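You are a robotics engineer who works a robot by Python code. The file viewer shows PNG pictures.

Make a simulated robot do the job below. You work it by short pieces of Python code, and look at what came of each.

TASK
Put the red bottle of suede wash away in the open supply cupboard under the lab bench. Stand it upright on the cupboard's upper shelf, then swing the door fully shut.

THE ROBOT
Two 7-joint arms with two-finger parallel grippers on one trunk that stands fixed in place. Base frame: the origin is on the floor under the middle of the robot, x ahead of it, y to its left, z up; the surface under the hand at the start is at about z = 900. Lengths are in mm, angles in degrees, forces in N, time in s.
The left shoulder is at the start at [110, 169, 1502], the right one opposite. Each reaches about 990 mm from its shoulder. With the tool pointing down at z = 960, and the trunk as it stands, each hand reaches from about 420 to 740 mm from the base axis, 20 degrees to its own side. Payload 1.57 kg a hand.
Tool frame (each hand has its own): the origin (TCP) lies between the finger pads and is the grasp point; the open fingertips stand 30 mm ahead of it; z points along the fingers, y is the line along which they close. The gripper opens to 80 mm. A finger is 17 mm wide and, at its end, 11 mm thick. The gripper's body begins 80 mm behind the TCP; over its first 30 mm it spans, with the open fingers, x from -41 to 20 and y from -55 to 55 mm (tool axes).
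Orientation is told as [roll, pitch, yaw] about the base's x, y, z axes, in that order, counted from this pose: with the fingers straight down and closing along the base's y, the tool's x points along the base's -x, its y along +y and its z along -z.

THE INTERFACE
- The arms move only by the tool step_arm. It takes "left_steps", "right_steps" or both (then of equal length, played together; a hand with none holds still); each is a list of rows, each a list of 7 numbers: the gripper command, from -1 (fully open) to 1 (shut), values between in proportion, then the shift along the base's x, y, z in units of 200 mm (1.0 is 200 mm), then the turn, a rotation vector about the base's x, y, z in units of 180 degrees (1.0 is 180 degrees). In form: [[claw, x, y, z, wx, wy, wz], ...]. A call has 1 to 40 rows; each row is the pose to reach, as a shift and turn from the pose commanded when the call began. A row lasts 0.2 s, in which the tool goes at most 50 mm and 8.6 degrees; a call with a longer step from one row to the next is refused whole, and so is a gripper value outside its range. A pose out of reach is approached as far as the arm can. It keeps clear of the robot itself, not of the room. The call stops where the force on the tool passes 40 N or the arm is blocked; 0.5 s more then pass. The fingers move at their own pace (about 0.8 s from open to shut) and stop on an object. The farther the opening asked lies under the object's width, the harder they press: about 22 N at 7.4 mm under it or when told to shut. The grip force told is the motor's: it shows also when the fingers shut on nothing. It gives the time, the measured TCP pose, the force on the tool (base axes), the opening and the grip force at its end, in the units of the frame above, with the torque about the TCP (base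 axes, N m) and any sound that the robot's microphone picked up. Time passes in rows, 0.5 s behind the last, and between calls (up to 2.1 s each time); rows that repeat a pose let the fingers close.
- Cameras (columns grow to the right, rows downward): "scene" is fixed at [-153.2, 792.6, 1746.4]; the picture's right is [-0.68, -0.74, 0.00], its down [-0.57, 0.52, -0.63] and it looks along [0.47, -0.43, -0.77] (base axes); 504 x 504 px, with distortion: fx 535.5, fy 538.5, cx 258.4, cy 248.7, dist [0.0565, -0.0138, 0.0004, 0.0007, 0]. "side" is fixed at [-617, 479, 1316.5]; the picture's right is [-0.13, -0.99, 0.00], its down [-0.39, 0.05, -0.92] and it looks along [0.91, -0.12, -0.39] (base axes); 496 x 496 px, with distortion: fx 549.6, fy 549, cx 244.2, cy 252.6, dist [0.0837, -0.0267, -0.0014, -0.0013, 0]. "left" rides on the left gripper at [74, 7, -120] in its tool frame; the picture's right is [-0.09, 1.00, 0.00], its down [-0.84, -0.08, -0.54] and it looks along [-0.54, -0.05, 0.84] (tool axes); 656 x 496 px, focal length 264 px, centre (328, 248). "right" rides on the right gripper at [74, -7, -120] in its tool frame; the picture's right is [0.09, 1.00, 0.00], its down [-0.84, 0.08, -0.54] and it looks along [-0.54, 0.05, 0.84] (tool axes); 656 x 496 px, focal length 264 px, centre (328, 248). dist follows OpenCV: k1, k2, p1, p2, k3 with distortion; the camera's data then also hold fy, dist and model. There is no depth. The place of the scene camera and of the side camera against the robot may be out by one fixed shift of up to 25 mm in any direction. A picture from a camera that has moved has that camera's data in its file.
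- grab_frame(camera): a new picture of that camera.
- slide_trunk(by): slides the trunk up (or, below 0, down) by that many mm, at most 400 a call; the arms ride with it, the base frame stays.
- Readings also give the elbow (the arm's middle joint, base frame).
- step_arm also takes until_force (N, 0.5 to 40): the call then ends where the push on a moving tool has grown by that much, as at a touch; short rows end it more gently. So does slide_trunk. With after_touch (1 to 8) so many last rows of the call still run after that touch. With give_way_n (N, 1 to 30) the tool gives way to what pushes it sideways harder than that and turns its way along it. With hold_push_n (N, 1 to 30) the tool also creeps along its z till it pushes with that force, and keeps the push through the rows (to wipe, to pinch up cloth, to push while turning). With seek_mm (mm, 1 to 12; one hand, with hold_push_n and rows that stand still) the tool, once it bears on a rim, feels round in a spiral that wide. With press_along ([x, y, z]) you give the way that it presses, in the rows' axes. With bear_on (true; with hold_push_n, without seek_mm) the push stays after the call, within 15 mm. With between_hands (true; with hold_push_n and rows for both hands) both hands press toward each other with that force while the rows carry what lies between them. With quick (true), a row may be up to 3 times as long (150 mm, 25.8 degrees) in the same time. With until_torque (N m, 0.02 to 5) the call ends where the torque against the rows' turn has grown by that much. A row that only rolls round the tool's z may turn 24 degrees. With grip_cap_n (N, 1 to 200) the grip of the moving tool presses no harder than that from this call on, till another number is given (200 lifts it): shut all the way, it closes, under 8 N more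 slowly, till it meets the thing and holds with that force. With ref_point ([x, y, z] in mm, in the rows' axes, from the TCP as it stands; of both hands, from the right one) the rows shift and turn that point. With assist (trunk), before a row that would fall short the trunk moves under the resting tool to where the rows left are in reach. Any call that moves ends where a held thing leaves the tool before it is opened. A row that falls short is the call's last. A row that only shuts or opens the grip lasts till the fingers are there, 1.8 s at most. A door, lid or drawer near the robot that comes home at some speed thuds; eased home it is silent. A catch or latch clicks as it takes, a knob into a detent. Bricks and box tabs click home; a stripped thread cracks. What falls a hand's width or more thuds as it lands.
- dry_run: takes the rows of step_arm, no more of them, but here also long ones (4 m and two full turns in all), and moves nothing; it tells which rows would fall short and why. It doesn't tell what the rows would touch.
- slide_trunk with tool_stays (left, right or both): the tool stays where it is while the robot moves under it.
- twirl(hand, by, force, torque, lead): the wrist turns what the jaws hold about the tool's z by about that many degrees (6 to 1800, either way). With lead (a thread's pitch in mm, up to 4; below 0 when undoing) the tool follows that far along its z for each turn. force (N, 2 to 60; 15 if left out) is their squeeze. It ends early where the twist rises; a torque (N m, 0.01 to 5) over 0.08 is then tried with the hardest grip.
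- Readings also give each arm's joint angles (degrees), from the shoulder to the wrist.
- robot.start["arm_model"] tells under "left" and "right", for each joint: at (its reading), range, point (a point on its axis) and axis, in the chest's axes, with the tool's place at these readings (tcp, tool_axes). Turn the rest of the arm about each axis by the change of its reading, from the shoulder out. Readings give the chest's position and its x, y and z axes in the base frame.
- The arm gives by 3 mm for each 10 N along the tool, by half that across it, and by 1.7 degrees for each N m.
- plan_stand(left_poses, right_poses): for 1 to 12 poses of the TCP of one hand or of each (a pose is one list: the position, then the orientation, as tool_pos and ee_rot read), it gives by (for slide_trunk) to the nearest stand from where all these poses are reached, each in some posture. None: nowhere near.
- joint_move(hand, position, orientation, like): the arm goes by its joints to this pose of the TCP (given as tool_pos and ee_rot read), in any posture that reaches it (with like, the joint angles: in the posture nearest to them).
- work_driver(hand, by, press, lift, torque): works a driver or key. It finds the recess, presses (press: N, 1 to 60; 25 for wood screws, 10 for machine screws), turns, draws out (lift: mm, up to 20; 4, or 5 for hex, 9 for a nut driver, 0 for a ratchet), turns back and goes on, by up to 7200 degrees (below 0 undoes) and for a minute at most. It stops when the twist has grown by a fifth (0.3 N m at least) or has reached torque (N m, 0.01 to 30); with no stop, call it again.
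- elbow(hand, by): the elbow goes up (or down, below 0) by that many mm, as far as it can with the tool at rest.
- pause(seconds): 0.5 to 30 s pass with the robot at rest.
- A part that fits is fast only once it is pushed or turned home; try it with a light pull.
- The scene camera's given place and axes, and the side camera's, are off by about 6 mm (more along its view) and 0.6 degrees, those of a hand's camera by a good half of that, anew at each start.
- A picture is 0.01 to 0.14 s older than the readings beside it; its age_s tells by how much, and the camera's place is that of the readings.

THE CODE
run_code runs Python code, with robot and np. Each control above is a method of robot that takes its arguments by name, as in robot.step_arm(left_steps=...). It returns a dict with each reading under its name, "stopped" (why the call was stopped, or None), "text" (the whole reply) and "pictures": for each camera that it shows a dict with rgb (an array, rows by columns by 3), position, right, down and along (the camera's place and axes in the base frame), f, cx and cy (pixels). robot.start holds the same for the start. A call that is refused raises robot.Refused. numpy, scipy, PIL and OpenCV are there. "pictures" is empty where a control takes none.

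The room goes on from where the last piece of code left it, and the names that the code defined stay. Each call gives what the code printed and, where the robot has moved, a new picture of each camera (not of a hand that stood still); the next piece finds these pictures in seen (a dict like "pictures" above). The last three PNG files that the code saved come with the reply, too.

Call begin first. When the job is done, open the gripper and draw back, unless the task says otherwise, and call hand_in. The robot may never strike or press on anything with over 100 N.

Request:
begin()

```text
The code runs in /workdir/runs/start0.
t: 0.0
left_tool_pos: [480.4, 527.9, 1229.8]
left_ee_rot: [-0.1, 0.2, -0.1]
left_wrist_force: [-0.3, -0.5, -0.8]
left_torque: [-0.02, 0.0, -0.02]
left_gripper_width: 80.4
left_finger_force: 0.1
left_joint angles: [-15.1, 37.0, 36.4, 6.0, -22.7, -39.5, -67.8]
left_elbow: [402.0, 348.4, 1449.7]
right_tool_pos: [593.1, 49.3, 1229.8]
right_ee_rot: [0.0, 0.2, 0.0]
right_wrist_force: [0.2, 0.1, -0.2]
right_torque: [0.03, -0.01, -0.01]
right_gripper_width: 79.5
right_finger_force: 0.1
right_joint angles: [29.8, 36.4, -33.7, 5.6, 20.1, -39.5, 46.3]
right_elbow: [454.1, -88.9, 1449.7]
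trunk travel left (down, up): [-816.0, 74.0]
chest position: [5.0, 2.6, 1415.5]
chest axes: [[1.0, 0.0, -0.0031], [0.0, 1.0, -0.0009], [0.0031, 0.0009, 1.0]]
at 0 s; pictures: scene, right, left, side
```

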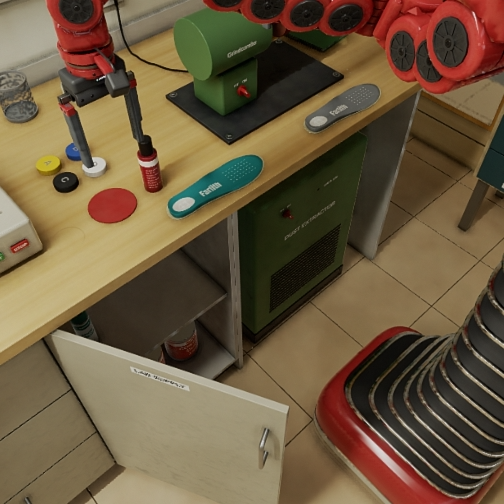

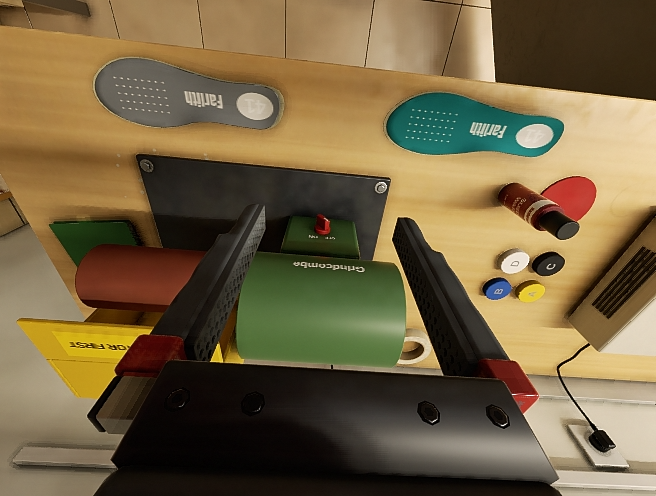

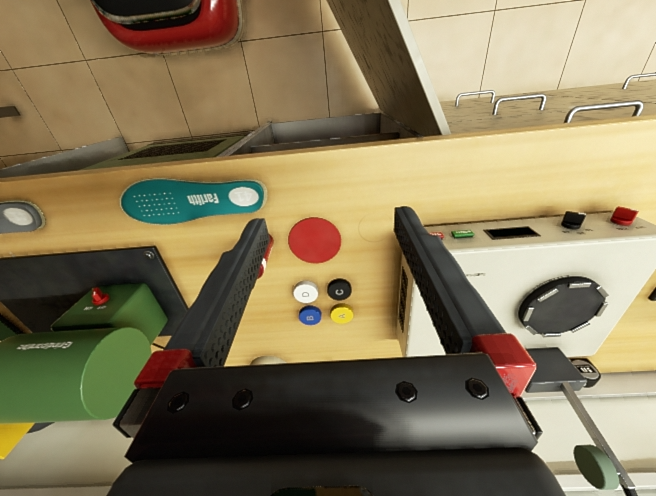

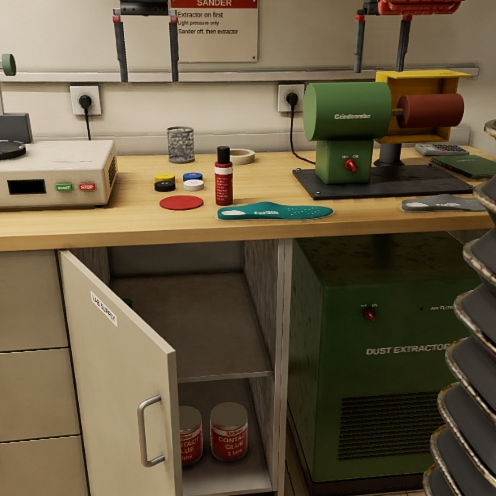

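```python
import numpy as np, cv2, json
from PIL import Image
print(robot.start.keys())
for k,v in robot.start['pictures'].items():
    print(k,{a:(b if a!='rgb' else b.shape) for a,b in v.items()})
print(robot.start['arm_model'])
print(robot.start['text'])
S0=robot.start['pictures']
def up(p,name,box=None,s=2):
    im=Image.fromarray(p['rgb'] if isinstance(p,dict) else p)
    if box: im=im.crop(box)
    im=im.resize((int(im.width*s),int(im.height*s)),Image.LANCZOS); im.save(name)
up(S0['scene'],'a.png',s=2.5);up(S0['side'],'b.png',s=2.5);up(S0['left'],'c.png',s=2)
```

```text
dict_keys(['stopped', 'text', 't', 'left_tool_pos', 'left_ee_rot', 'left_wrist_force', 'left_torque', 'left_gripper_width', 'left_finger_force', 'left_joint angles', 'left_elbow', 'right_tool_pos', 'right_ee_rot', 'right_wrist_force', 'right_torque', 'right_gripper_width', 'right_finger_force', 'right_joint angles', 'right_elbow', 'trunk travel left (down, up)', 'chest position', 'chest axes', 'pictures', 'arm_model'])
scene {'position': array([-153.2,  792.6, 1746.4]), 'right': array([-0.6763, -0.7367,  0.    ]), 'down': array([-0.5708,  0.524 , -0.6322]), 'along': array([ 0.4657, -0.4275, -0.7748]), 'f': 535.5, 'cx': 258.4, 'cy': 248.7, 'fy': 538.5, 'dist': array([ 0.0565, -0.0138,  0.0004,  0.0007,  0.    ]), 'model': 'radial', 'age_s': 0.019, 'rgb': (504, 504, 3)}
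right {'position': array([ 518. ,   44.3, 1351.2]), 'right': array([-9.260e-02,  9.957e-01, -9.000e-04]), 'down': array([0.8373, 0.0785, 0.5411]), 'along': array([ 0.5389,  0.0493, -0.8409]), 'f': 264.3, 'cx': 328.0, 'cy': 248.0, 'age_s': 0.038, 'rgb': (496, 656, 3)}
left {'position': array([ 407.4,  532. , 1349.4]), 'right': array([ 0.0922,  0.9957, -0.002 ]), 'down': array([ 0.8377, -0.0765,  0.5408]), 'along': array([ 0.5384, -0.0516, -0.8411]), 'f': 264.3, 'cx': 328.0, 'cy': 248.0, 'age_s': 0.038, 'rgb': (496, 656, 3)}
side {'position': array([-617. ,  479. , 1316.5]), 'right': array([-0.1283, -0.9917,  0.    ]), 'down': array([-0.3902,  0.0505, -0.9193]), 'along': array([ 0.9117, -0.1179, -0.3935]), 'f': 549.6, 'cx': 244.2, 'cy': 252.6, 'fy': 549.0, 'dist': array([ 0.0837, -0.0267, -0.0014, -0.0013,  0.    ]), 'model': 'radial', 'age_s': 0.046, 'rgb': (496, 496, 3)}
{'left': {'at': [-15.14, 36.97, 36.41, 5.99, -22.71, -39.47, -67.82], 'range': [[-141.0, 141.0], [-24.0, 37.0], [-36.0, 36.0], [-17.0, 37.0], [-164.0, 164.0], [-39.0, 39.0], [-172.0, 172.0]], 'point': [[105.3, 168.0, 86.1], [192.6, 144.6, -60.6], [295.2, 152.2, -23.2], [399.2, 347.6, 34.5], [418.2, 394.4, 62.0], [471.7, 525.1, 32.7], [471.9, 525.1, -27.3]], 'axis': [[-0.0031, -0.0009, 1.0], [-0.7835, -2.8959, -0.0051], [-0.6944, 0.1846, 1.8665], [3.1332, -2.0745, 1.371], [-0.33, -0.8142, -0.4777], [2.7778, -1.1329, 0.0118], [-0.0044, -0.0004, 1.0]], 'slides': [False, False, False, False, False, False, False], 'tcp': [472.6, 525.2, -182.3], 'tool_axes': [[-1.0, 0.0, -0.0044], [0.0, 1.0, 0.0004], [0.0044, 0.0004, -1.0]]}, 'right': {'at': [29.81, 36.4, -33.66, 5.65, 20.15, -39.53, 46.29], 'range': [[-141.0, 141.0], [-24.0, 37.0], [-36.0, 36.0], [-17.0, 37.0], [-164.0, 164.0], [-39.0, 39.0], [-172.0, 172.0]],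 'point': [[105.3, -170.8, 85.7], [183.2, -215.0, -62.4], [285.4, -236.8, -27.4], [451.0, -91.1, 33.8], [485.8, -54.6, 61.6], [583.4, 47.4, 32.9], [583.7, 47.5, -27.1]], 'axis': [[0.0031, 0.0009, -1.0], [-1.4914, -2.603, -0.007], [0.5767, -0.3253, -1.8872], [2.2531, -3.0724, 1.2181], [0.6042, 0.6343, 0.4823], [2.1688, -2.0727, 0.009], [0.0051, 0.001, -1.0]], 'slides': [False, False, False, False, False, False, False], 'tcp': [584.5, 47.6, -182.1], 'tool_axes': [[-1.0, -0.0001, -0.0051], [-0.0001, 1.0, 0.001], [0.0051, 0.001, -1.0]]}}
t: 0.0
left_tool_pos: [480.4, 527.9, 1229.8]
left_ee_rot: [-0.1, 0.2, -0.1]
left_wrist_force: [-0.3, -0.5, -0.8]
left_torque: [-0.02, 0.0, -0.02]
left_gripper_width: 80.4
left_finger_force: 0.1
left_joint angles: [-15.1, 37.0, 36.4, 6.0, -22.7, -39.5, -67.8]
left_elbow: [402.0, 348.4, 1449.7]
right_tool_pos: [593.1, 49.3, 1229.8]
right_ee_rot: [0.0, 0.2, 0.0]
right_wrist_force: [0.2, 0.1, -0.2]
right_torque: [0.03, -0.01, -0.01]
right_gripper_width: 79.5
right_finger_force: 0.1
right_joint angles: [29.8, 36.4, -33.7, 5.6, 20.1, -39.5, 46.3]
right_elbow: [454.1, -88.9, 1449.7]
trunk travel left (down, up): [-816.0, 74.0]
chest position: [5.0, 2.6, 1415.5]
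chest axes: [[1.0, 0.0, -0.0031], [0.0, 1.0, -0.0009], [0.0031, 0.0009, 1.0]]
at 0 s; pictures: a.png, b.png, c.png
```

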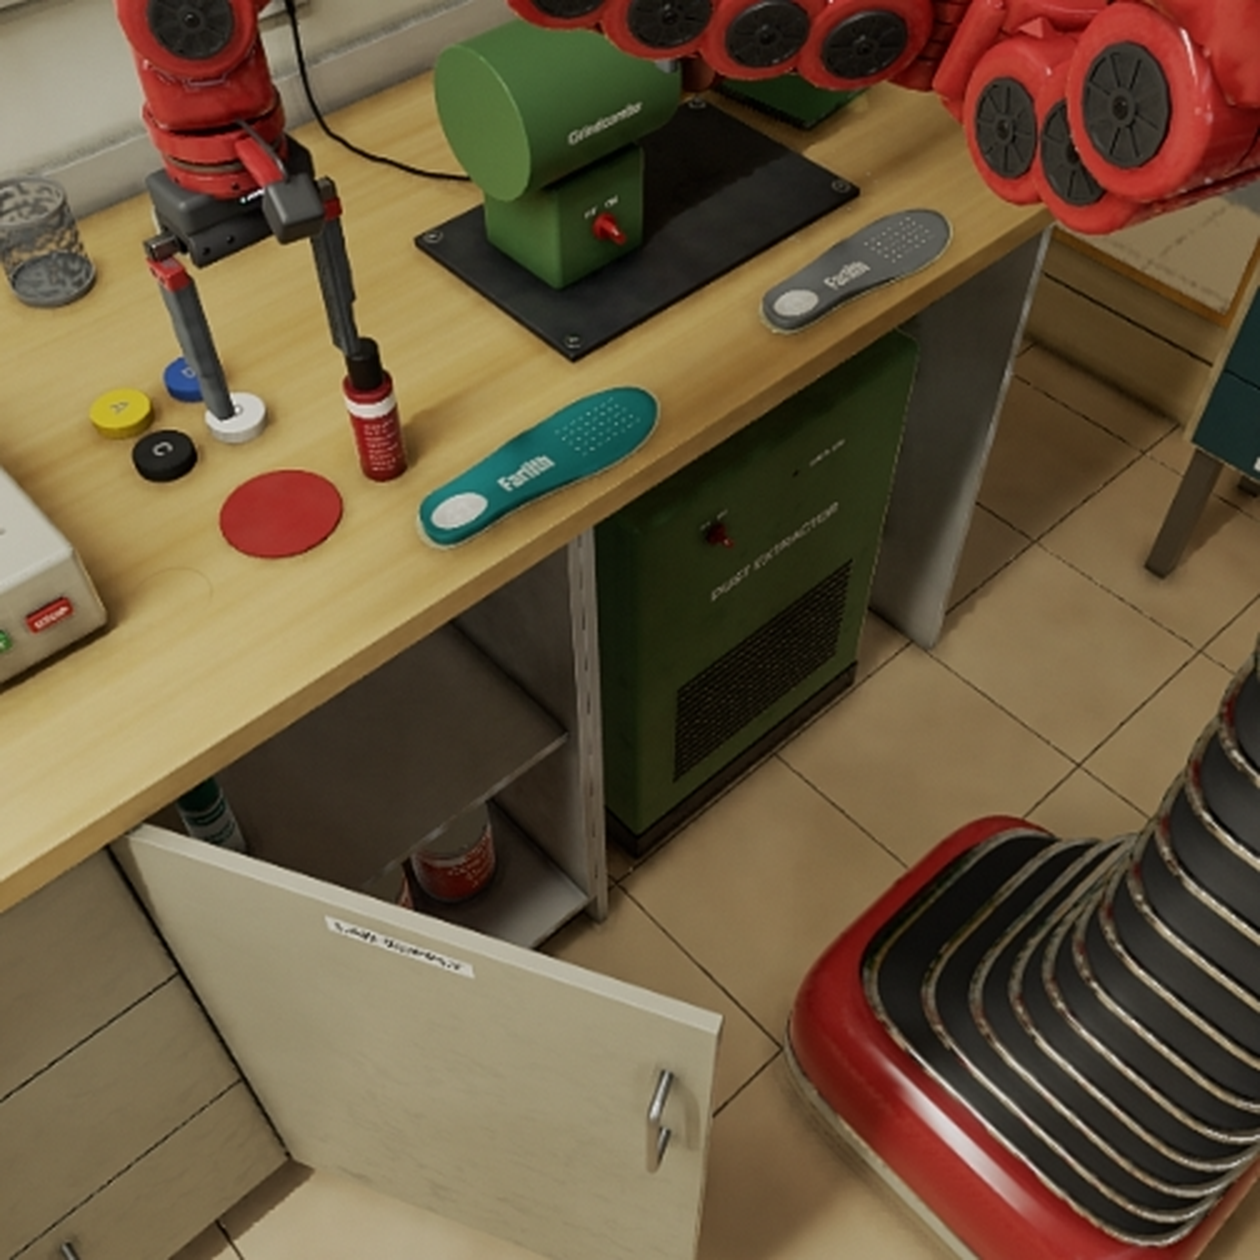

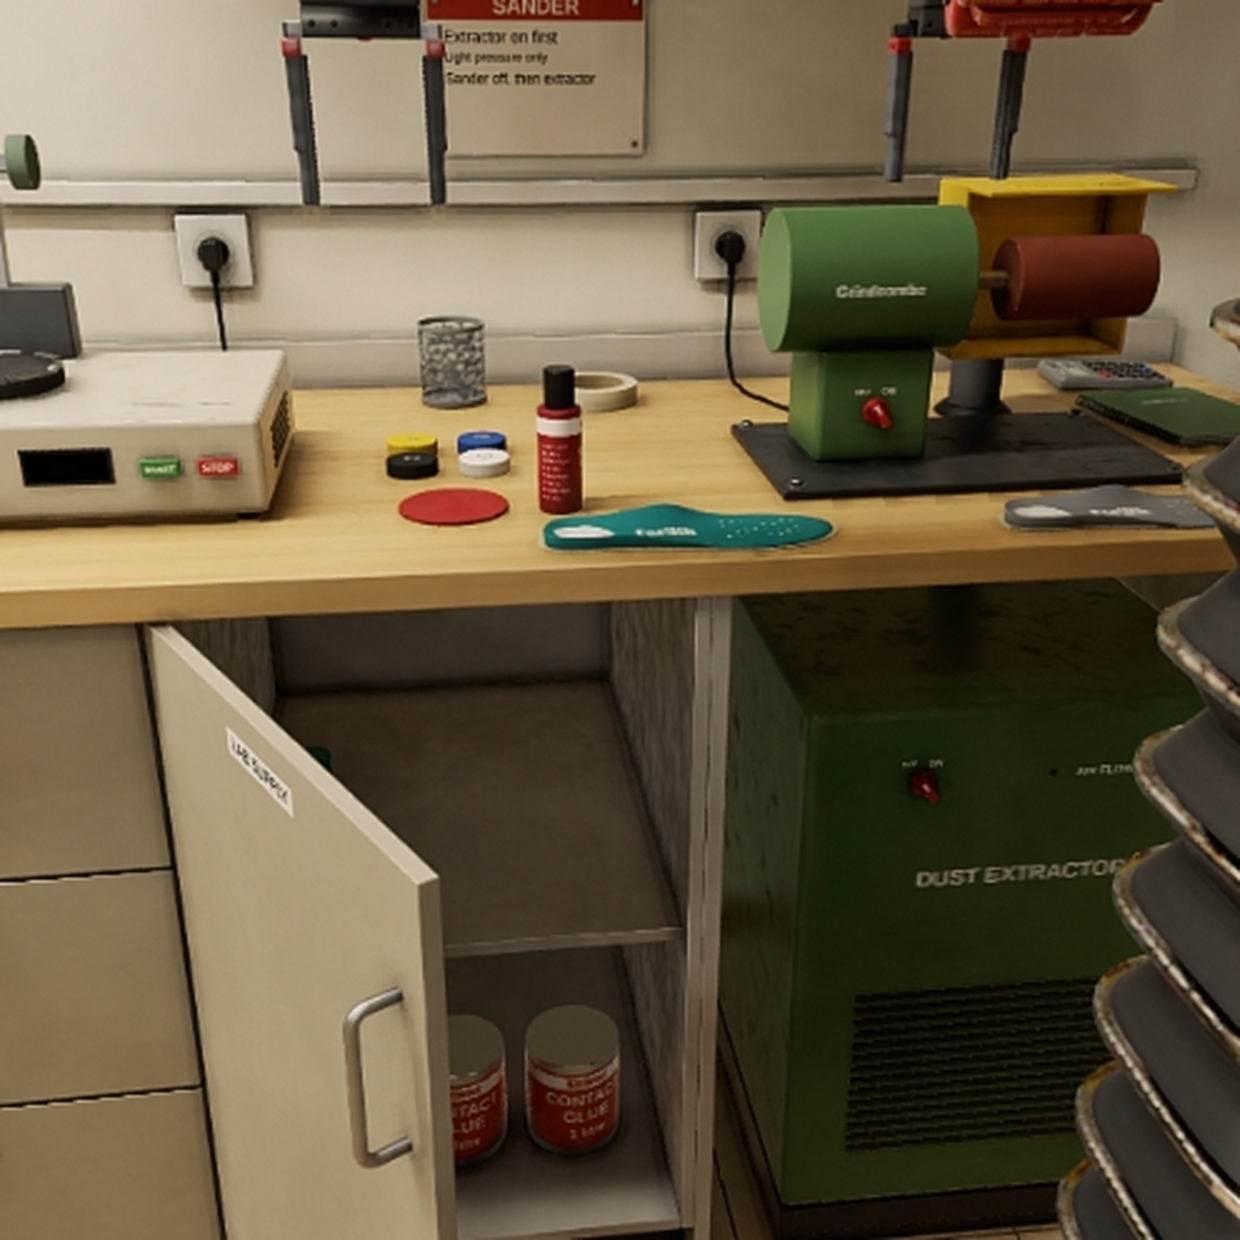

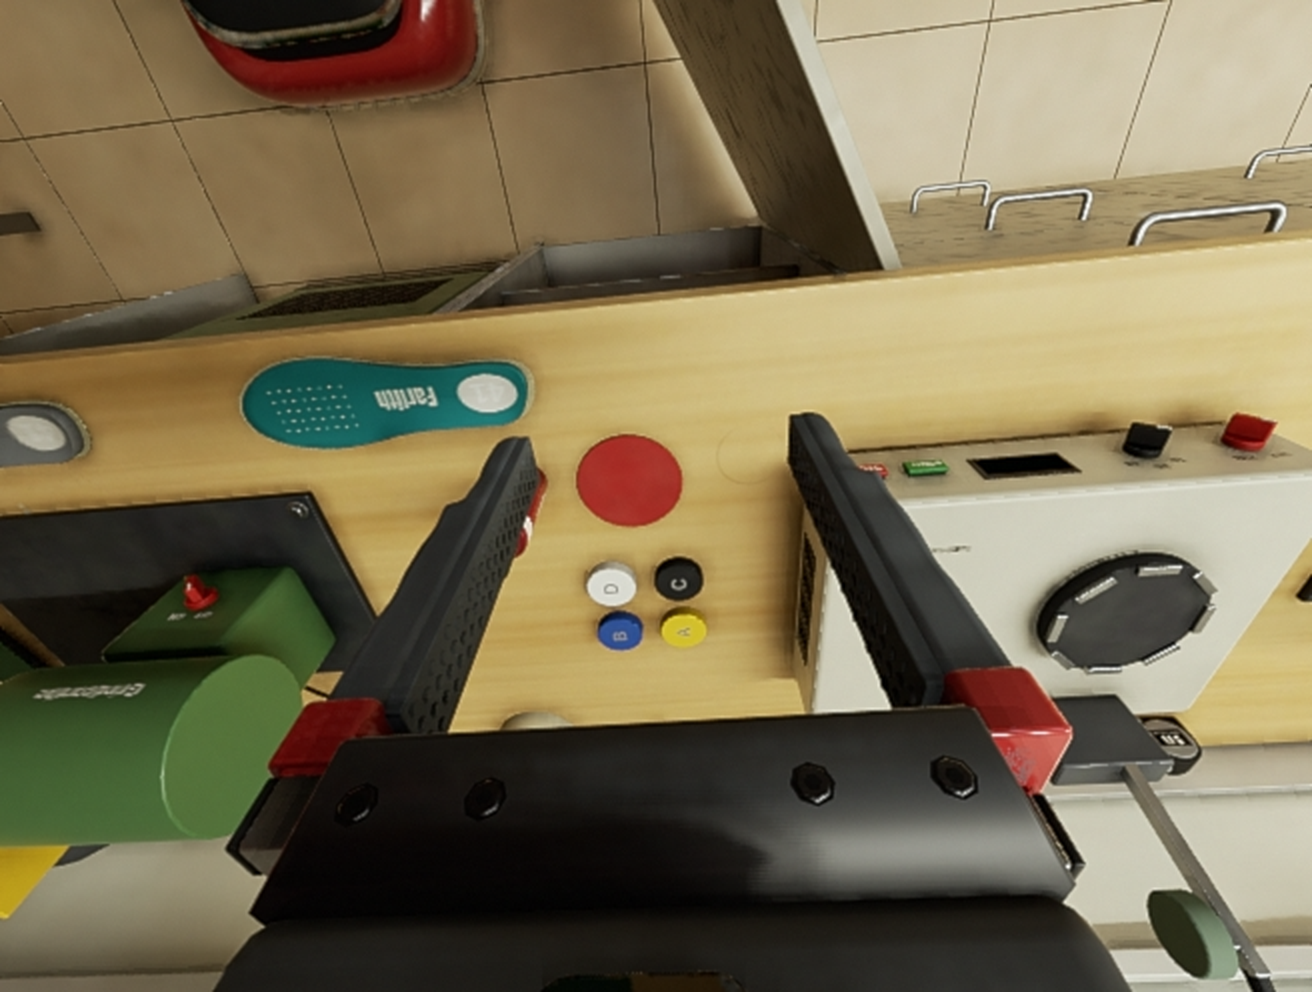

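```python
from scipy.spatial.transform import Rotation as Rot
def ray(p,u,v):
    fx=p['f'];fy=p.get('fy',fx)
    if 'dist' in p and p['dist'] is not None:
        K=np.array([[fx,0,p['cx']],[0,fy,p['cy']],[0,0,1.]])
        xy=cv2.undistortPoints(np.array([[[u,v]]],float),K,np.array(p['dist'],float))[0,0]
    else: xy=[(u-p['cx'])/fx,(v-p['cy'])/fy]
    d=np.array(p['along'])+xy[0]*np.array(p['right'])+xy[1]*np.array(p['down'])
    return np.array(p['position'],float),d/np.linalg.norm(d)
def proj(p,X):
    d=np.array(X,float)-p['position']
    x=d@p['right'];y=d@p['down'];z=d@p['along']
    x/=z;y/=z
    if 'dist' in p:
        k1,k2,p1,p2,k3=p['dist'];r2=x*x+y*y;c=1+k1*r2+k2*r2*r2
        x,y=x*c+2*p1*x*y+p2*(r2+2*x*x),y*c+p1*(r2+2*y*y)+2*p2*x*y
    return np.array([p['cx']+p['f']*x,p['cy']+p.get('fy',p['f'])*y])
def onp(p,u,v,val,ax=2):
    o,d=ray(p,u,v);return o+d*(val-o[ax])/d[ax]
def tri(*obs):
    A=np.zeros((3,3));b=np.zeros(3);rs=[]
    for p,u,v in obs:
        o,d=ray(p,u,v);M=np.eye(3)-np.outer(d,d);A+=M;b+=M@o;rs.append((o,M))
    X=np.linalg.solve(A,b)
    return X.round(1),[round(float(np.linalg.norm(M@(X-o))),1) for o,M in rs]
np.set_printoptions(suppress=True,precision=2)
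sc,sd,L,R=S0['scene'],S0['side'],S0['left'],S0['right']
print('red disc',tri((sc,281/2.5,513/2.5),(sd,453/2.5,506/2.5),(L,315,240)))
print('white',tri((sc,236/2.5,411/2.5),(sd,484/2.5,457/2.5),(L,305.5,292.5),(R,516,262)))
print('white hands',tri((L,305.5,292.5),(R,516,262)))
print('yellow',tri((sc,120/2.5,408/2.5),(sd,412/2.5,441/2.5),(L,342,315),(R,531,293)))
print('yellow hands',tri((L,342,315),(R,531,293)))
print('cap top',tri((sc,362/2.5,347/2.5),(sd,558/2.5,369/2.5),(R,568,230)))
print('bottle base',onp(sc,384/2.5,467/2.5,900),onp(sd,561/2.5,507/2.5,900),onp(R,508,194,900))
print('door top free outer',tri((sc,719/2.5,1033/2.5),(sd,419/2.5,884/2.5)))
print('door top free inner',tri((sc,723/2.5,1016/2.5),(sd,439/2.5,878/2.5)))
print('door top hinge outer',tri((sc,128/2.5,836/2.5),(sd,150/2.5,627/2.5)))
print('shelf front right',tri((sc,566/2.5,733/2.5),(sd,680/2.5,928/2.5)))
print('bottom front right',tri((sc,587/2.5,900/2.5),(sd,680/2.5,1228/2.5)))
print('handle top',tri((sc,667/2.5,1076/2.5),(sd,397/2.5,996/2.5)))
print('handle bot',tri((sc,664/2.5,1135/2.5),(sd,406/2.5,1145/2.5)))
for u,v in [(0,357/2),(328,147),(656,118)]: print('edge L',onp(L,u,v,900))
for u,v in [(0,27),(328,64),(656,100)]: print('edge R',onp(R,u,v,900))
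print('left fingertips',tri((sc,225/2.5,416/2.5),(sd,311/2.5,204/2.5)),tri((sc,351/2.5,352/2.5),(sd,437/2.5,203/2.5)))
```

```text
red disc (array([670.5, 474.1, 898.3]), [6.7, 8.1, 7.4])
white (array([788.4, 441.1, 918.3]), [7.0, 10.3, 6.7, 6.8])
white hands (array([791.2, 446.8, 921.4]), [0.3, 0.3])
yellow (array([865.4, 515.4, 916.9]), [8.0, 9.8, 6.9, 6.2])
yellow hands (array([869.4, 520.9, 919.3]), [0.3, 0.3])
cap top (array([ 652.2,  371.2, 1037.6]), [7.8, 7.2, 9.3])
bottle base [646.09 378.32 900.  ] [660.71 362.46 900.  ] [662.43 381.43 900.  ]
door top free outer (array([ 83.4, 505.5, 856. ]), [3.2, 3.2])
door top free inner (array([ 90.7, 494.1, 854.2]), [3.6, 3.6])
door top hinge outer (array([490.7, 726.7, 862.2]), [3.2, 3.2])
shelf front right (array([560.4, 259. , 465. ]), [6.1, 6.1])
bottom front right (array([550.8, 253.2,  65.5]), [6.1, 6.1])
handle top (array([113.5, 524.6, 754. ]), [3.3, 3.3])
handle bot (array([113. , 525.9, 632.9]), [4.2, 4.2])
edge L [500.73 -48.59 900.  ]
edge L [501.02 522.41 900.  ]
edge L [ 504.92 1026.81  900.  ]
edge R [ 501.83 -392.86  900.  ]
edge R [501.69  42.32 900.  ]
edge R [500.31 533.33 900.  ]
left fingertips (array([ 464.1,  564.8, 1200.8]), [5.0, 5.0]) (array([ 463.4,  474. , 1200.4]), [5.9, 5.9])
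at 0 s; pictures: none, as the robot has not moved
```

```python
AM=robot.start['arm_model']
R0=np.array([[-1,0,0],[0,1,0],[0,0,-1.]])
def rpy2R(r): return Rot.from_euler('xyz',r,degrees=True).as_matrix()@R0
def R2rpy(M): return Rot.from_matrix(M@R0.T).as_euler('xyz',degrees=True)
def fk(h,q,chest=None,axes=None):
    m=AM[h];Rm=np.eye(3);t=np.zeros(3);pts=[]
    for i in range(7):
        p=np.array(m['point'][i]);a=np.array(m['axis'][i])
        pts.append(Rm@p+t)
        Ri=Rot.from_rotvec(a*np.radians(q[i]-m['at'][i])).as_matrix()
        t=Rm@(p-Ri@p)+t;Rm=Rm@Ri
    pts.append(Rm@np.array(m['tcp'])+t)
    T=Rm@np.array(m['tool_axes']).T
    pts=np.array(pts)
    if chest is not None:
        A=np.eye(3) if axes is None else np.array(axes).T
        pts=pts@A.T+np.array(chest);T=A@T
    return pts,T
st=robot.start
for h in ['left','right']:
    pts,T=fk(h,st[h+'_joint angles'],st['chest position'],st['chest axes']);print(pts,R2rpy(T))
print('teal leg',onp(sc,463,229,0),'panel',onp(sc,373,259,0),'base',onp(sc,315,412,100),onp(sc,400,326,100),onp(L,165,53,100),onp(L,240,25,100))
for pit in [-90,-70,-60,-45]:
  for yaw in [0,20,35]:
    g=[660,378,975,0,pit,yaw];pl=[660,420,540,0,pit,yaw]
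    out=[]
    for h in ['left','right']:
      for P in [g,pl]:
        try:
            r=robot.plan_stand(**{h+'_poses':[P]});out.append(r.get('by'))
        except Exception as e: out.append(str(e))
    print(pit,yaw,out)
print(r)
```

```text
[[ 110.57  170.68 1501.12]
 [ 197.43  147.21 1354.17]
 [ 300.08  154.93 1391.4 ]
 [ 404.1   350.43 1448.71]
 [ 423.1   397.26 1476.15]
 [ 476.51  527.97 1446.71]
 [ 476.61  527.84 1386.71]
 [ 477.05  527.61 1231.7 ]] [-0.1  -0.16  0.05]
[[ 110.57 -168.12 1501.03]
 [ 188.01 -212.44 1352.73]
 [ 290.33 -234.19 1387.43]
 [ 455.91  -88.17 1447.89]
 [ 490.86  -51.56 1475.36]
 [ 588.3    50.33 1445.74]
 [ 588.34   50.27 1385.74]
 [ 588.46   49.96 1230.74]] [-0.1  -0.04 -0.  ]
teal leg [ 381.67 -892.87    0.  ] panel [ 536.02 -482.94    0.  ] base [226.54 200.93 100.  ] [ 239.64 -247.37  100.  ] [269.72 -82.41 100.  ] [215.57 225.05 100.  ]
-90 0 [-100.0, -600.0, None, None]
-90 20 [-100.0, -500.0, -300.0, -700.0]
-90 35 [-100.0, -500.0, -300.0, -800.0]
-70 0 [0.0, -500.0, None, None]
-70 20 [0.0, -500.0, -200.0, None]
-70 35 [0.0, -500.0, -300.0, -700.0]
-60 0 [0.0, -500.0, None, None]
-60 20 [0.0, -400.0, -200.0, None]
-60 35 [0.0, -400.0, -400.0, -600.0]
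-45 0 [0.0, -500.0, None, None]
-45 20 [0.0, -400.0, None, None]
-45 35 [0.0, -400.0, -300.0, None]
{'stopped': None, 'text': 'by: None', 'by': None, 'pictures': {}}
at 0 s; pictures: scene, side
```

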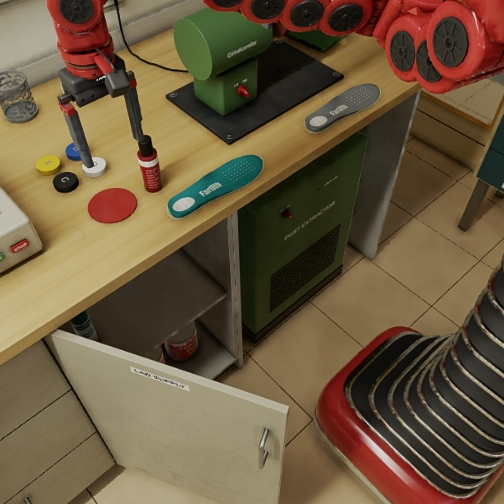

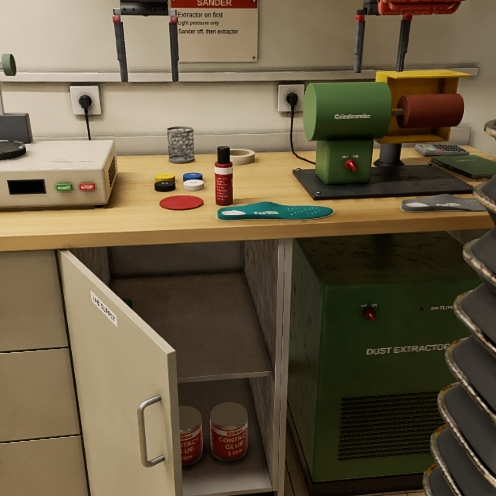

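```python
from scipy.optimize import least_squares
CH0=np.array([5.0,2.6,1415.5])
def ik(h,pos,Rm,dz,q0,w=0.02,qref=None):
    rg=np.array(AM[h]['range']);ch=CH0+[0,0,dz]
    qref=np.array(q0) if qref is None else np.array(qref)
    W=np.array([1,3,2,4,1,3,1.])
    def f(q):
        pts,T=fk(h,q,ch)
        return np.r_[pts[-1]-pos,Rot.from_matrix(T@Rm.T).as_rotvec()*300,w*W*(q-qref)]
    s=least_squares(f,np.clip(q0,rg[:,0]+.01,rg[:,1]-.01),bounds=(rg[:,0],rg[:,1]),max_nfev=60)
    return s.x,np.linalg.norm(s.fun[:6])
def boxd(P,lo,hi):
    d=np.maximum(np.maximum(np.array(lo)-P,P-np.array(hi)),0);return np.linalg.norm(d,axis=-1)
HINGE=np.array([530.,745.])
def doord(P,ang=61.5):
    u=np.array([-np.sin(np.radians(ang)),-np.cos(np.radians(ang))]);n=np.array([u[1],-u[0]])
    Q=np.c_[(P[:,:2]-HINGE)@u,(P[:,:2]-HINGE)@n,P[:,2]]
    return boxd(Q,[0,-10,40],[485,10,862])
def clear(pts,ang=61.5,upto=7):
    P=np.vstack([np.linspace(pts[i],pts[i+1],8) for i in range(upto-1)])
    return dict(bench=boxd(P,[501,-520,862],[1200,2000,900]).min().round(),rwall=boxd(P,[545,225,0],[1200,265,862]).min().round(),door=doord(P,ang).min().round(),shelf=boxd(P,[570,260,445],[1200,720,467]).min().round())
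rng=np.random.default_rng(0)
def sols(h,pos,rpy,dz,n=10):
    rg=np.array(AM[h]['range']);out=[]
    for k in range(n):
        q0=rng.uniform(rg[:,0],rg[:,1])*0.8
        q,e=ik(h,np.array(pos,float),rpy2R(rpy),dz,q0,w=0.005)
        if e<3 and all(np.abs(q-o).max()>8 for o in out): out.append(q)
    return out
import time;t0=time.time()
for pit,yaw,dz in [(-60,15,-500),(-60,15,-650),(-75,15,-600),(-90,15,-600),(-75,15,-750)]:
    print('---',pit,yaw,dz)
    for q in sols('left',[680,400,540],[0,pit,yaw],dz,12):
        pts,T=fk('left',q,CH0+[0,0,dz]);print(q.round(),'elb',pts[3].round(),'wr',pts[5].round(),clear(pts))
print(time.time()-t0)
```

```text
--- -60 15 -500
[ 45.  26. -16.  -9.  15.   6. -19.] elb [444. 384. 828.] wr [500. 352. 648.] {'bench': np.float64(65.0), 'rwall': np.float64(95.0), 'door': np.float64(207.0), 'shelf': np.float64(152.0)}
[ -13.    3.   23.   14. -141.    5. -170.] elb [315. 327. 603.] wr [500. 352. 647.] {'bench': np.float64(215.0), 'rwall': np.float64(95.0), 'door': np.float64(255.0), 'shelf': np.float64(152.0)}
[ -37.   -5.   32.   10. -105.    0. -171.] elb [312. 317. 649.] wr [500. 352. 647.] {'bench': np.float64(215.0), 'rwall': np.float64(95.0), 'door': np.float64(262.0), 'shelf': np.float64(152.0)}
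[ 44.   7. -18.  12. 164.   6. 159.] elb [340. 258. 599.] wr [500. 352. 647.] {'bench': np.float64(215.0), 'rwall': np.float64(95.0), 'door': np.float64(232.0), 'shelf': np.float64(152.0)}
[-11.  25.  19. -11. -30.  10.  29.] elb [508. 272. 822.] wr [500. 352. 647.] {'bench': np.float64(40.0), 'rwall': np.float64(29.0), 'door': np.float64(321.0), 'shelf': np.float64(152.0)}
[ 19.   8.   3.  30.   8. -28.   0.] elb [331. 308. 568.] wr [500. 352. 648.] {'bench': np.float64(214.0), 'rwall': np.float64(95.0), 'door': np.float64(279.0), 'shelf': np.float64(152.0)}
[ 57.   5. -31.  23. -22. -21. -47.] elb [351. 233. 667.] wr [500. 352. 648.] {'bench': np.float64(206.0), 'rwall': np.float64(95.0), 'door': np.float64(219.0), 'shelf': np.float64(152.0)}
--- -60 15 -650
[ 75.  30. -32.  -8.  82.   1. -79.] elb [347. 412. 746.] wr [500. 352. 648.] {'bench': np.float64(179.0), 'rwall': np.float64(95.0), 'door': np.float64(139.0), 'shelf': np.float64(152.0)}
[ 66.   8. -35.  10. 130.  11. 168.] elb [352. 276. 552.] wr [500. 352. 647.] {'bench': np.float64(215.0), 'rwall': np.float64(95.0), 'door': np.float64(202.0), 'shelf': np.float64(152.0)}
[ 19.  14.   8.  34.  21. -39.  13.] elb [393. 368. 489.] wr [500. 352. 648.] {'bench': np.float64(214.0), 'rwall': np.float64(95.0), 'door': np.float64(256.0), 'shelf': np.float64(152.0)}
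[  1.  12.  36.  31.  53. -30.  42.] elb [332. 422. 589.] wr [500. 352. 647.] {'bench': np.float64(215.0), 'rwall': np.float64(95.0), 'door': np.float64(179.0), 'shelf': np.float64(152.0)}
--- -75 15 -600
[ 13.   8.  13.  34.  14. -27.  19.] elb [321. 355. 488.] wr [479. 346. 596.] {'bench': np.float64(267.0), 'rwall': np.float64(95.0), 'door': np.float64(233.0), 'shelf': np.float64(118.0)}
[-37.  24.  36.  -9. -39.  13.  46.] elb [473. 212. 733.] wr [479. 346. 596.] {'bench': np.float64(132.0), 'rwall': np.float64(43.0), 'door': np.float64(316.0), 'shelf': np.float64(118.0)}
[-80. -12.  36.  -1.  16.   3. 110.] elb [360. 196. 594.] wr [479. 346. 596.] {'bench': np.float64(267.0), 'rwall': np.float64(95.0), 'door': np.float64(316.0), 'shelf': np.float64(118.0)}
[ -8.   3.  36.  31.  16. -21.  62.] elb [294. 396. 588.] wr [479. 346. 596.] {'bench': np.float64(267.0), 'rwall': np.float64(95.0), 'door': np.float64(184.0), 'shelf': np.float64(118.0)}
[ 38.   7. -20.  32.  -4. -27. -36.] elb [358. 224. 511.] wr [479. 346. 596.] {'bench': np.float64(267.0), 'rwall': np.float64(95.0), 'door': np.float64(242.0), 'shelf': np.float64(118.0)}
[ 80.   0. -35.   5. 124.  -2. 155.] elb [307. 265. 571.] wr [479. 346. 596.] {'bench': np.float64(267.0), 'rwall': np.float64(95.0), 'door': np.float64(240.0), 'shelf': np.float64(118.0)}
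[ 57.   4. -31.  12. 164.   3. 134.] elb [340. 221. 555.] wr [479. 346. 596.] {'bench': np.float64(267.0), 'rwall': np.float64(95.0), 'door': np.float64(225.0), 'shelf': np.float64(118.0)}
--- -90 15 -600
[ 38.   6. -12.  30.  17. -18. -34.] elb [318. 254. 470.] wr [472. 344. 540.] {'bench': np.float64(322.0), 'rwall': np.float64(95.0), 'door': np.float64(246.0), 'shelf': np.float64(83.0)}
[ 43.  26. -16. -12.   5.  19.  -9.] elb [452. 370. 729.] wr [472. 344. 540.] {'bench': np.float64(142.0), 'rwall': np.float64(95.0), 'door': np.float64(213.0), 'shelf': np.float64(83.0)}
[  21.    6.   -7.   18. -152.    1.  139.] elb [334. 237. 462.] wr [472. 344. 540.] {'bench': np.float64(322.0), 'rwall': np.float64(95.0), 'door': np.float64(278.0), 'shelf': np.float64(83.0)}
[-10.   2.  36.  17. 135.   1. -64.] elb [292. 393. 586.] wr [472. 344. 540.] {'bench': np.float64(313.0), 'rwall': np.float64(95.0), 'door': np.float64(186.0), 'shelf': np.float64(83.0)}
[  58.    3.  -36.   13. -133.    2.   63.] elb [347. 208. 591.] wr [472. 344. 540.] {'bench': np.float64(292.0), 'rwall': np.float64(95.0), 'door': np.float64(226.0), 'shelf': np.float64(83.0)}
[ 83.   2. -30.   3. 112. -10. 172.] elb [287. 295. 539.] wr [472. 344. 540.] {'bench': np.float64(322.0), 'rwall': np.float64(95.0), 'door': np.float64(229.0), 'shelf': np.float64(83.0)}
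[ 89.   2. -32.  -3. 139. -12. 137.] elb [284. 311. 558.] wr [472. 344. 540.] {'bench': np.float64(322.0), 'rwall': np.float64(95.0), 'door': np.float64(224.0), 'shelf': np.float64(83.0)}
[ 21.  26.  -1. -14.  -5.  22.   1.] elb [495. 345. 730.] wr [472. 344. 540.] {'bench': np.float64(132.0), 'rwall': np.float64(92.0), 'door': np.float64(287.0), 'shelf': np.float64(83.0)}
[  1.   4.  18.  31.  -5. -17.  39.] elb [289. 344. 482.] wr [472. 344. 540.] {'bench': np.float64(319.0), 'rwall': np.float64(95.0), 'door': np.float64(228.0), 'shelf': np.float64(83.0)}
--- -75 15 -750
[ 59.   9. -36.  14. 142.  11. 158.] elb [371. 251. 469.] wr [479. 346. 596.] {'bench': np.float64(267.0), 'rwall': np.float64(95.0), 'door': np.float64(203.0), 'shelf': np.float64(118.0)}
[ 10.  16.  28.  35.  45. -33.  42.] elb [356. 438. 481.] wr [479. 346. 596.] {'bench': np.float64(267.0), 'rwall': np.float64(95.0), 'door': np.float64(177.0), 'shelf': np.float64(118.0)}
[ 39.  14. -20.  20. 164.  17. 164.] elb [418. 275. 428.] wr [479. 346. 596.] {'bench': np.float64(267.0), 'rwall': np.float64(92.0), 'door': np.float64(232.0), 'shelf': np.float64(109.0)}
6.352238893508911
at 0 s; pictures: none, as the robot has not moved
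```

```python
last=dict(robot.start)
grip={'left':-1.,'right':-1.}
def pose(h): return np.array(last[h+'_tool_pos'],float),rpy2R(last[h+'_ee_rot'])
def mkrows(h,wps,step=30,rstep=6,g=None,hold=1,start=None):
    p0,Rs=pose(h) if start is None else start
    g=grip[h] if g is None else g
    rows=[];pp,Rp=p0,Rs
    for pos,rpy in wps:
        pos=np.array(pos,float);Rn=Rp if rpy is None else (rpy2R(rpy) if np.ndim(rpy)==1 else rpy)
        rv=Rot.from_matrix(Rn@Rp.T).as_rotvec()
        n=int(max(1,np.ceil(np.linalg.norm(pos-pp)/step),np.ceil(np.degrees(np.linalg.norm(rv))/rstep)))
        for i in range(1,n+1):
            s=i/n;P=pp+(pos-pp)*s;Rk=Rot.from_rotvec(rv*s).as_matrix()@Rp
            rows.append([g,*((P-p0)/200),*(Rot.from_matrix(Rk@Rs.T).as_rotvec()/np.pi)])
        pp,Rp=pos,Rn
    rows+= [rows[-1]]*hold
    return [[float(x) for x in r] for r in rows]
def show(r,hs=('left',)):
    print('t',r.get('t'),'stopped',r.get('stopped'),'chest',r.get('chest position'))
    for h in hs:
        print(h,*[f"{k}={r.get(h+'_'+k)}" for k in ['tool_pos','ee_rot','wrist_force','torque','gripper_width','finger_force','joint angles','elbow']])
    known=('left_','right_','t:','chest','trunk')
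    for l in r['text'].split('\n'):
        if not l.startswith(known): print('  >',l)
def upd(r,hs=('left',)):
    last.update({k:v for k,v in r.items() if k!='pictures'});show(r,hs);return r
def go(h,wps,step=30,rstep=6,g=None,hold=1,**kw):
    rows=mkrows(h,wps,step,rstep,g,hold)
    if g is not None: grip[h]=g
    return upd(robot.step_arm(**{h+'_steps':rows},**kw),(h,))
def dry(h,wps,step=40,rstep=8):
    r=robot.dry_run(**{h+'_steps':mkrows(h,wps,step,rstep,hold=0)});print(r['text']);return r
r=dry('right',[([480,-100,1200],[0,-10,-10]),([330,-380,1050],[0,-15,-30]),([270,-400,950],[0,-15,-30])])
print(r.keys())
r=dry('left',[([500,420,1150],[0,-30,10]),([540,335,1060],[0,-60,20]),([660,378,970],None),([660,378,1010],None),([420,380,1010],None)])
```

```text
right hand would fall short: row 1, 2, 3, 4, 5, 6, 7, 8, 9, 10, 11, 12, 13, 14, 15, 16, 17 (row 1: joint 2, 3, 6 at its end (1 is at the shoulder); short by 25.0 mm and 2.0 degrees; no clear posture reaches the last pose from here; it does with the tool turned by [7.0, 13.0, 0.0] degrees about the base axes; with assist the robot looks for a place from which the rows are in reach)
dict_keys(['stopped', 'text', 'right hand would fall short', 'pictures'])
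left hand would fall short: row 1, 2, 3, 4, 5, 6, 7, 8, 9, 10, 11, 12, 13, 14, 15, 16, 17, 18, 19, 20 (row 1: joint 2, 3, 6 at its end (1 is at the shoulder); short by 34.0 mm and 8.0 degrees; the last pose is in reach with the trunk moved by 50.0 mm; with assist the robot looks for a place from which the rows are in reach)
at 0 s; pictures: scene, side
```

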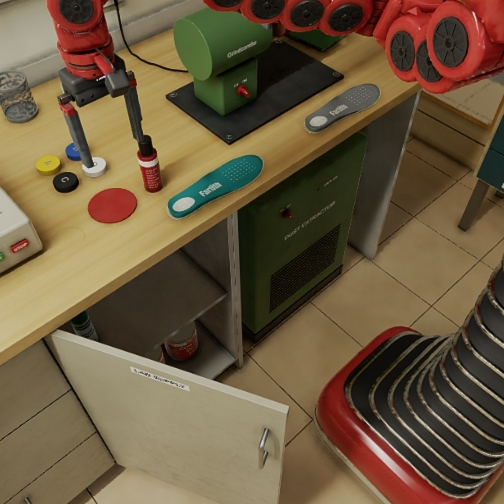

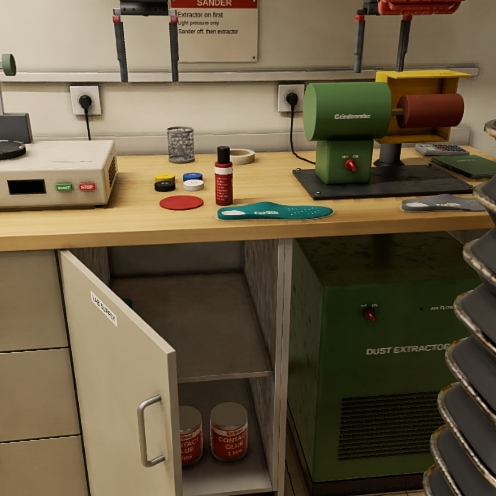

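```python
def track(h,wps,dz=0,q0=None,start=None,step=40,verbose=True,ang=61.5):
    q=np.array(last[h+'_joint angles']) if q0 is None else q0
    pp,Rp=pose(h) if start is None else start
    for pos,rpy in wps:
        pos=np.array(pos,float);Rn=Rp if rpy is None else rpy2R(rpy)
        rv=Rot.from_matrix(Rn@Rp.T).as_rotvec();n=int(max(1,np.ceil(np.linalg.norm(pos-pp)/step),np.ceil(np.degrees(np.linalg.norm(rv))/8)));em=0
        for i in range(1,n+1):
            q,e=ik(h,pp+(pos-pp)*i/n,Rot.from_rotvec(rv*i/n).as_matrix()@Rp,dz,q,w=0.05);em=max(em,e)
        pts,T=fk(h,q,CH0+[0,0,dz])
        if verbose: print(pos,rpy,'err',round(em,1),round(e,1),q.round(),'elb',pts[3].round(),'wr',pts[5].round(),{k:int(v) for k,v in clear(pts,ang).items()})
        pp,Rp=pos,Rn
    return q
wr=[([600,0,1225],[0,-20,0]),([560,-300,1200],[0,-30,-25]),([420,-520,1150],[0,-35,-55]),([330,-540,950],[0,-30,-60])]
track('right',wr);dry('right',wr)
wl=[([500,520,1215],[0,-20,5]),([540,420,1130],[0,-50,15]),([560,342,1060],[0,-60,20]),([660,378,970],None),([660,378,1010],None),([430,400,1010],[0,-60,25])]
track('left',wl);r=dry('left',wl)
```

```text
[ 600.    0. 1225.] [0, -20, 0] err 59.4 59.4 [ 35.  37. -36.   5.  11. -36.  42.] elb [ 449. -102. 1448.] wr [ 595.   23. 1438.] {'bench': 480, 'rwall': 556, 'door': 842, 'shelf': 943}
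[ 560. -300. 1200.] [0, -30, -25] err 130.4 130.1 [ 68.  37. -36.  -0.  11. -27.  31.] elb [ 431. -297. 1448.] wr [ 606. -297. 1372.] {'bench': 414, 'rwall': 697, 'door': 902, 'shelf': 1019}
[ 420. -520. 1150.] [0, -35, -55] err 87.1 45.8 [ -5.  37.  36. -16. -93.  -4.  73.] elb [ 367. -329. 1448.] wr [ 371. -437. 1289.] {'bench': 358, 'rwall': 679, 'door': 832, 'shelf': 1036}
[ 330. -540.  950.] [0, -30, -60] err 23.8 0.0 [ 24.  24.  22. -15. -43.   7.  42.] elb [ 380. -428. 1296.] wr [ 276. -447. 1136.] {'bench': 279, 'rwall': 682, 'door': 867, 'shelf': 998}
right hand would fall short: row 1, 2, 3, 4, 5, 6, 7, 8, 9, 10, 11, 12, 13, 14, 15, 16, 17, 18, 19, 20, 21, 22, 23, 24 (row 1: joint 2, 3, 6 at its end (1 is at the shoulder); short by 9.0 mm and 4.0 degrees; another posture of the arm reaches the last pose; with assist the robot looks for a place from which the rows are in reach)
[ 500.  520. 1215.] [0, -20, 5] err 47.3 47.3 [ -7.  37.  36.   3.  -5. -35. -61.] elb [ 380.  387. 1451.] wr [ 467.  555. 1419.] {'bench': 462, 'rwall': 580, 'door': 518, 'shelf': 899}
[ 540.  420. 1130.] [0, -50, 15] err 86.8 86.8 [   7.   37.   36.  -17.   45.   -8. -109.] elb [ 316.  448. 1451.] wr [ 441.  446. 1306.] {'bench': 360, 'rwall': 443, 'door': 457, 'shelf': 798}
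[ 560.  342. 1060.] [0, -60, 20] err 28.6 0.0 [-36.  23.  36. -17. -27.  18.  29.] elb [ 473.  212. 1325.] wr [ 385.  278. 1168.] {'bench': 247, 'rwall': 299, 'door': 437, 'shelf': 684}
[660. 378. 970.] None err 0.0 0.0 [-21.  20.  21.  -8. -16.  10.  33.] elb [ 496.  224. 1246.] wr [ 485.  314. 1078.] {'bench': 147, 'rwall': 198, 'door': 400, 'shelf': 582}
[ 660.  378. 1010.] None err 0.0 0.0 [-23.  22.  24. -10. -22.  10.  33.] elb [ 501.  225. 1286.] wr [ 485.  314. 1117.] {'bench': 187, 'rwall': 235, 'door': 420, 'shelf': 622}
[ 430.  400. 1010.] [0, -60, 25] err 0.2 0.2 [-44.   6.  30. -17.  -5.  25.  66.] elb [ 407.  203. 1157.] wr [ 261.  321. 1117.] {'bench': 258, 'rwall': 312, 'door': 327, 'shelf': 673}
left hand would fall short: row 1, 2, 3, 4, 5, 6, 7, 8, 9, 10, 11, 12, 13, 14, 15, 16, 17, 18, 19, 20, 21 (row 1: joint 2, 3, 6 at its end (1 is at the shoulder); short by 8.0 mm and 7.0 degrees; the last pose is in reach with the trunk moved by 50.0 mm; with assist the robot looks for a place from which the rows are in reach)
at 0 s; pictures: scene, side
```

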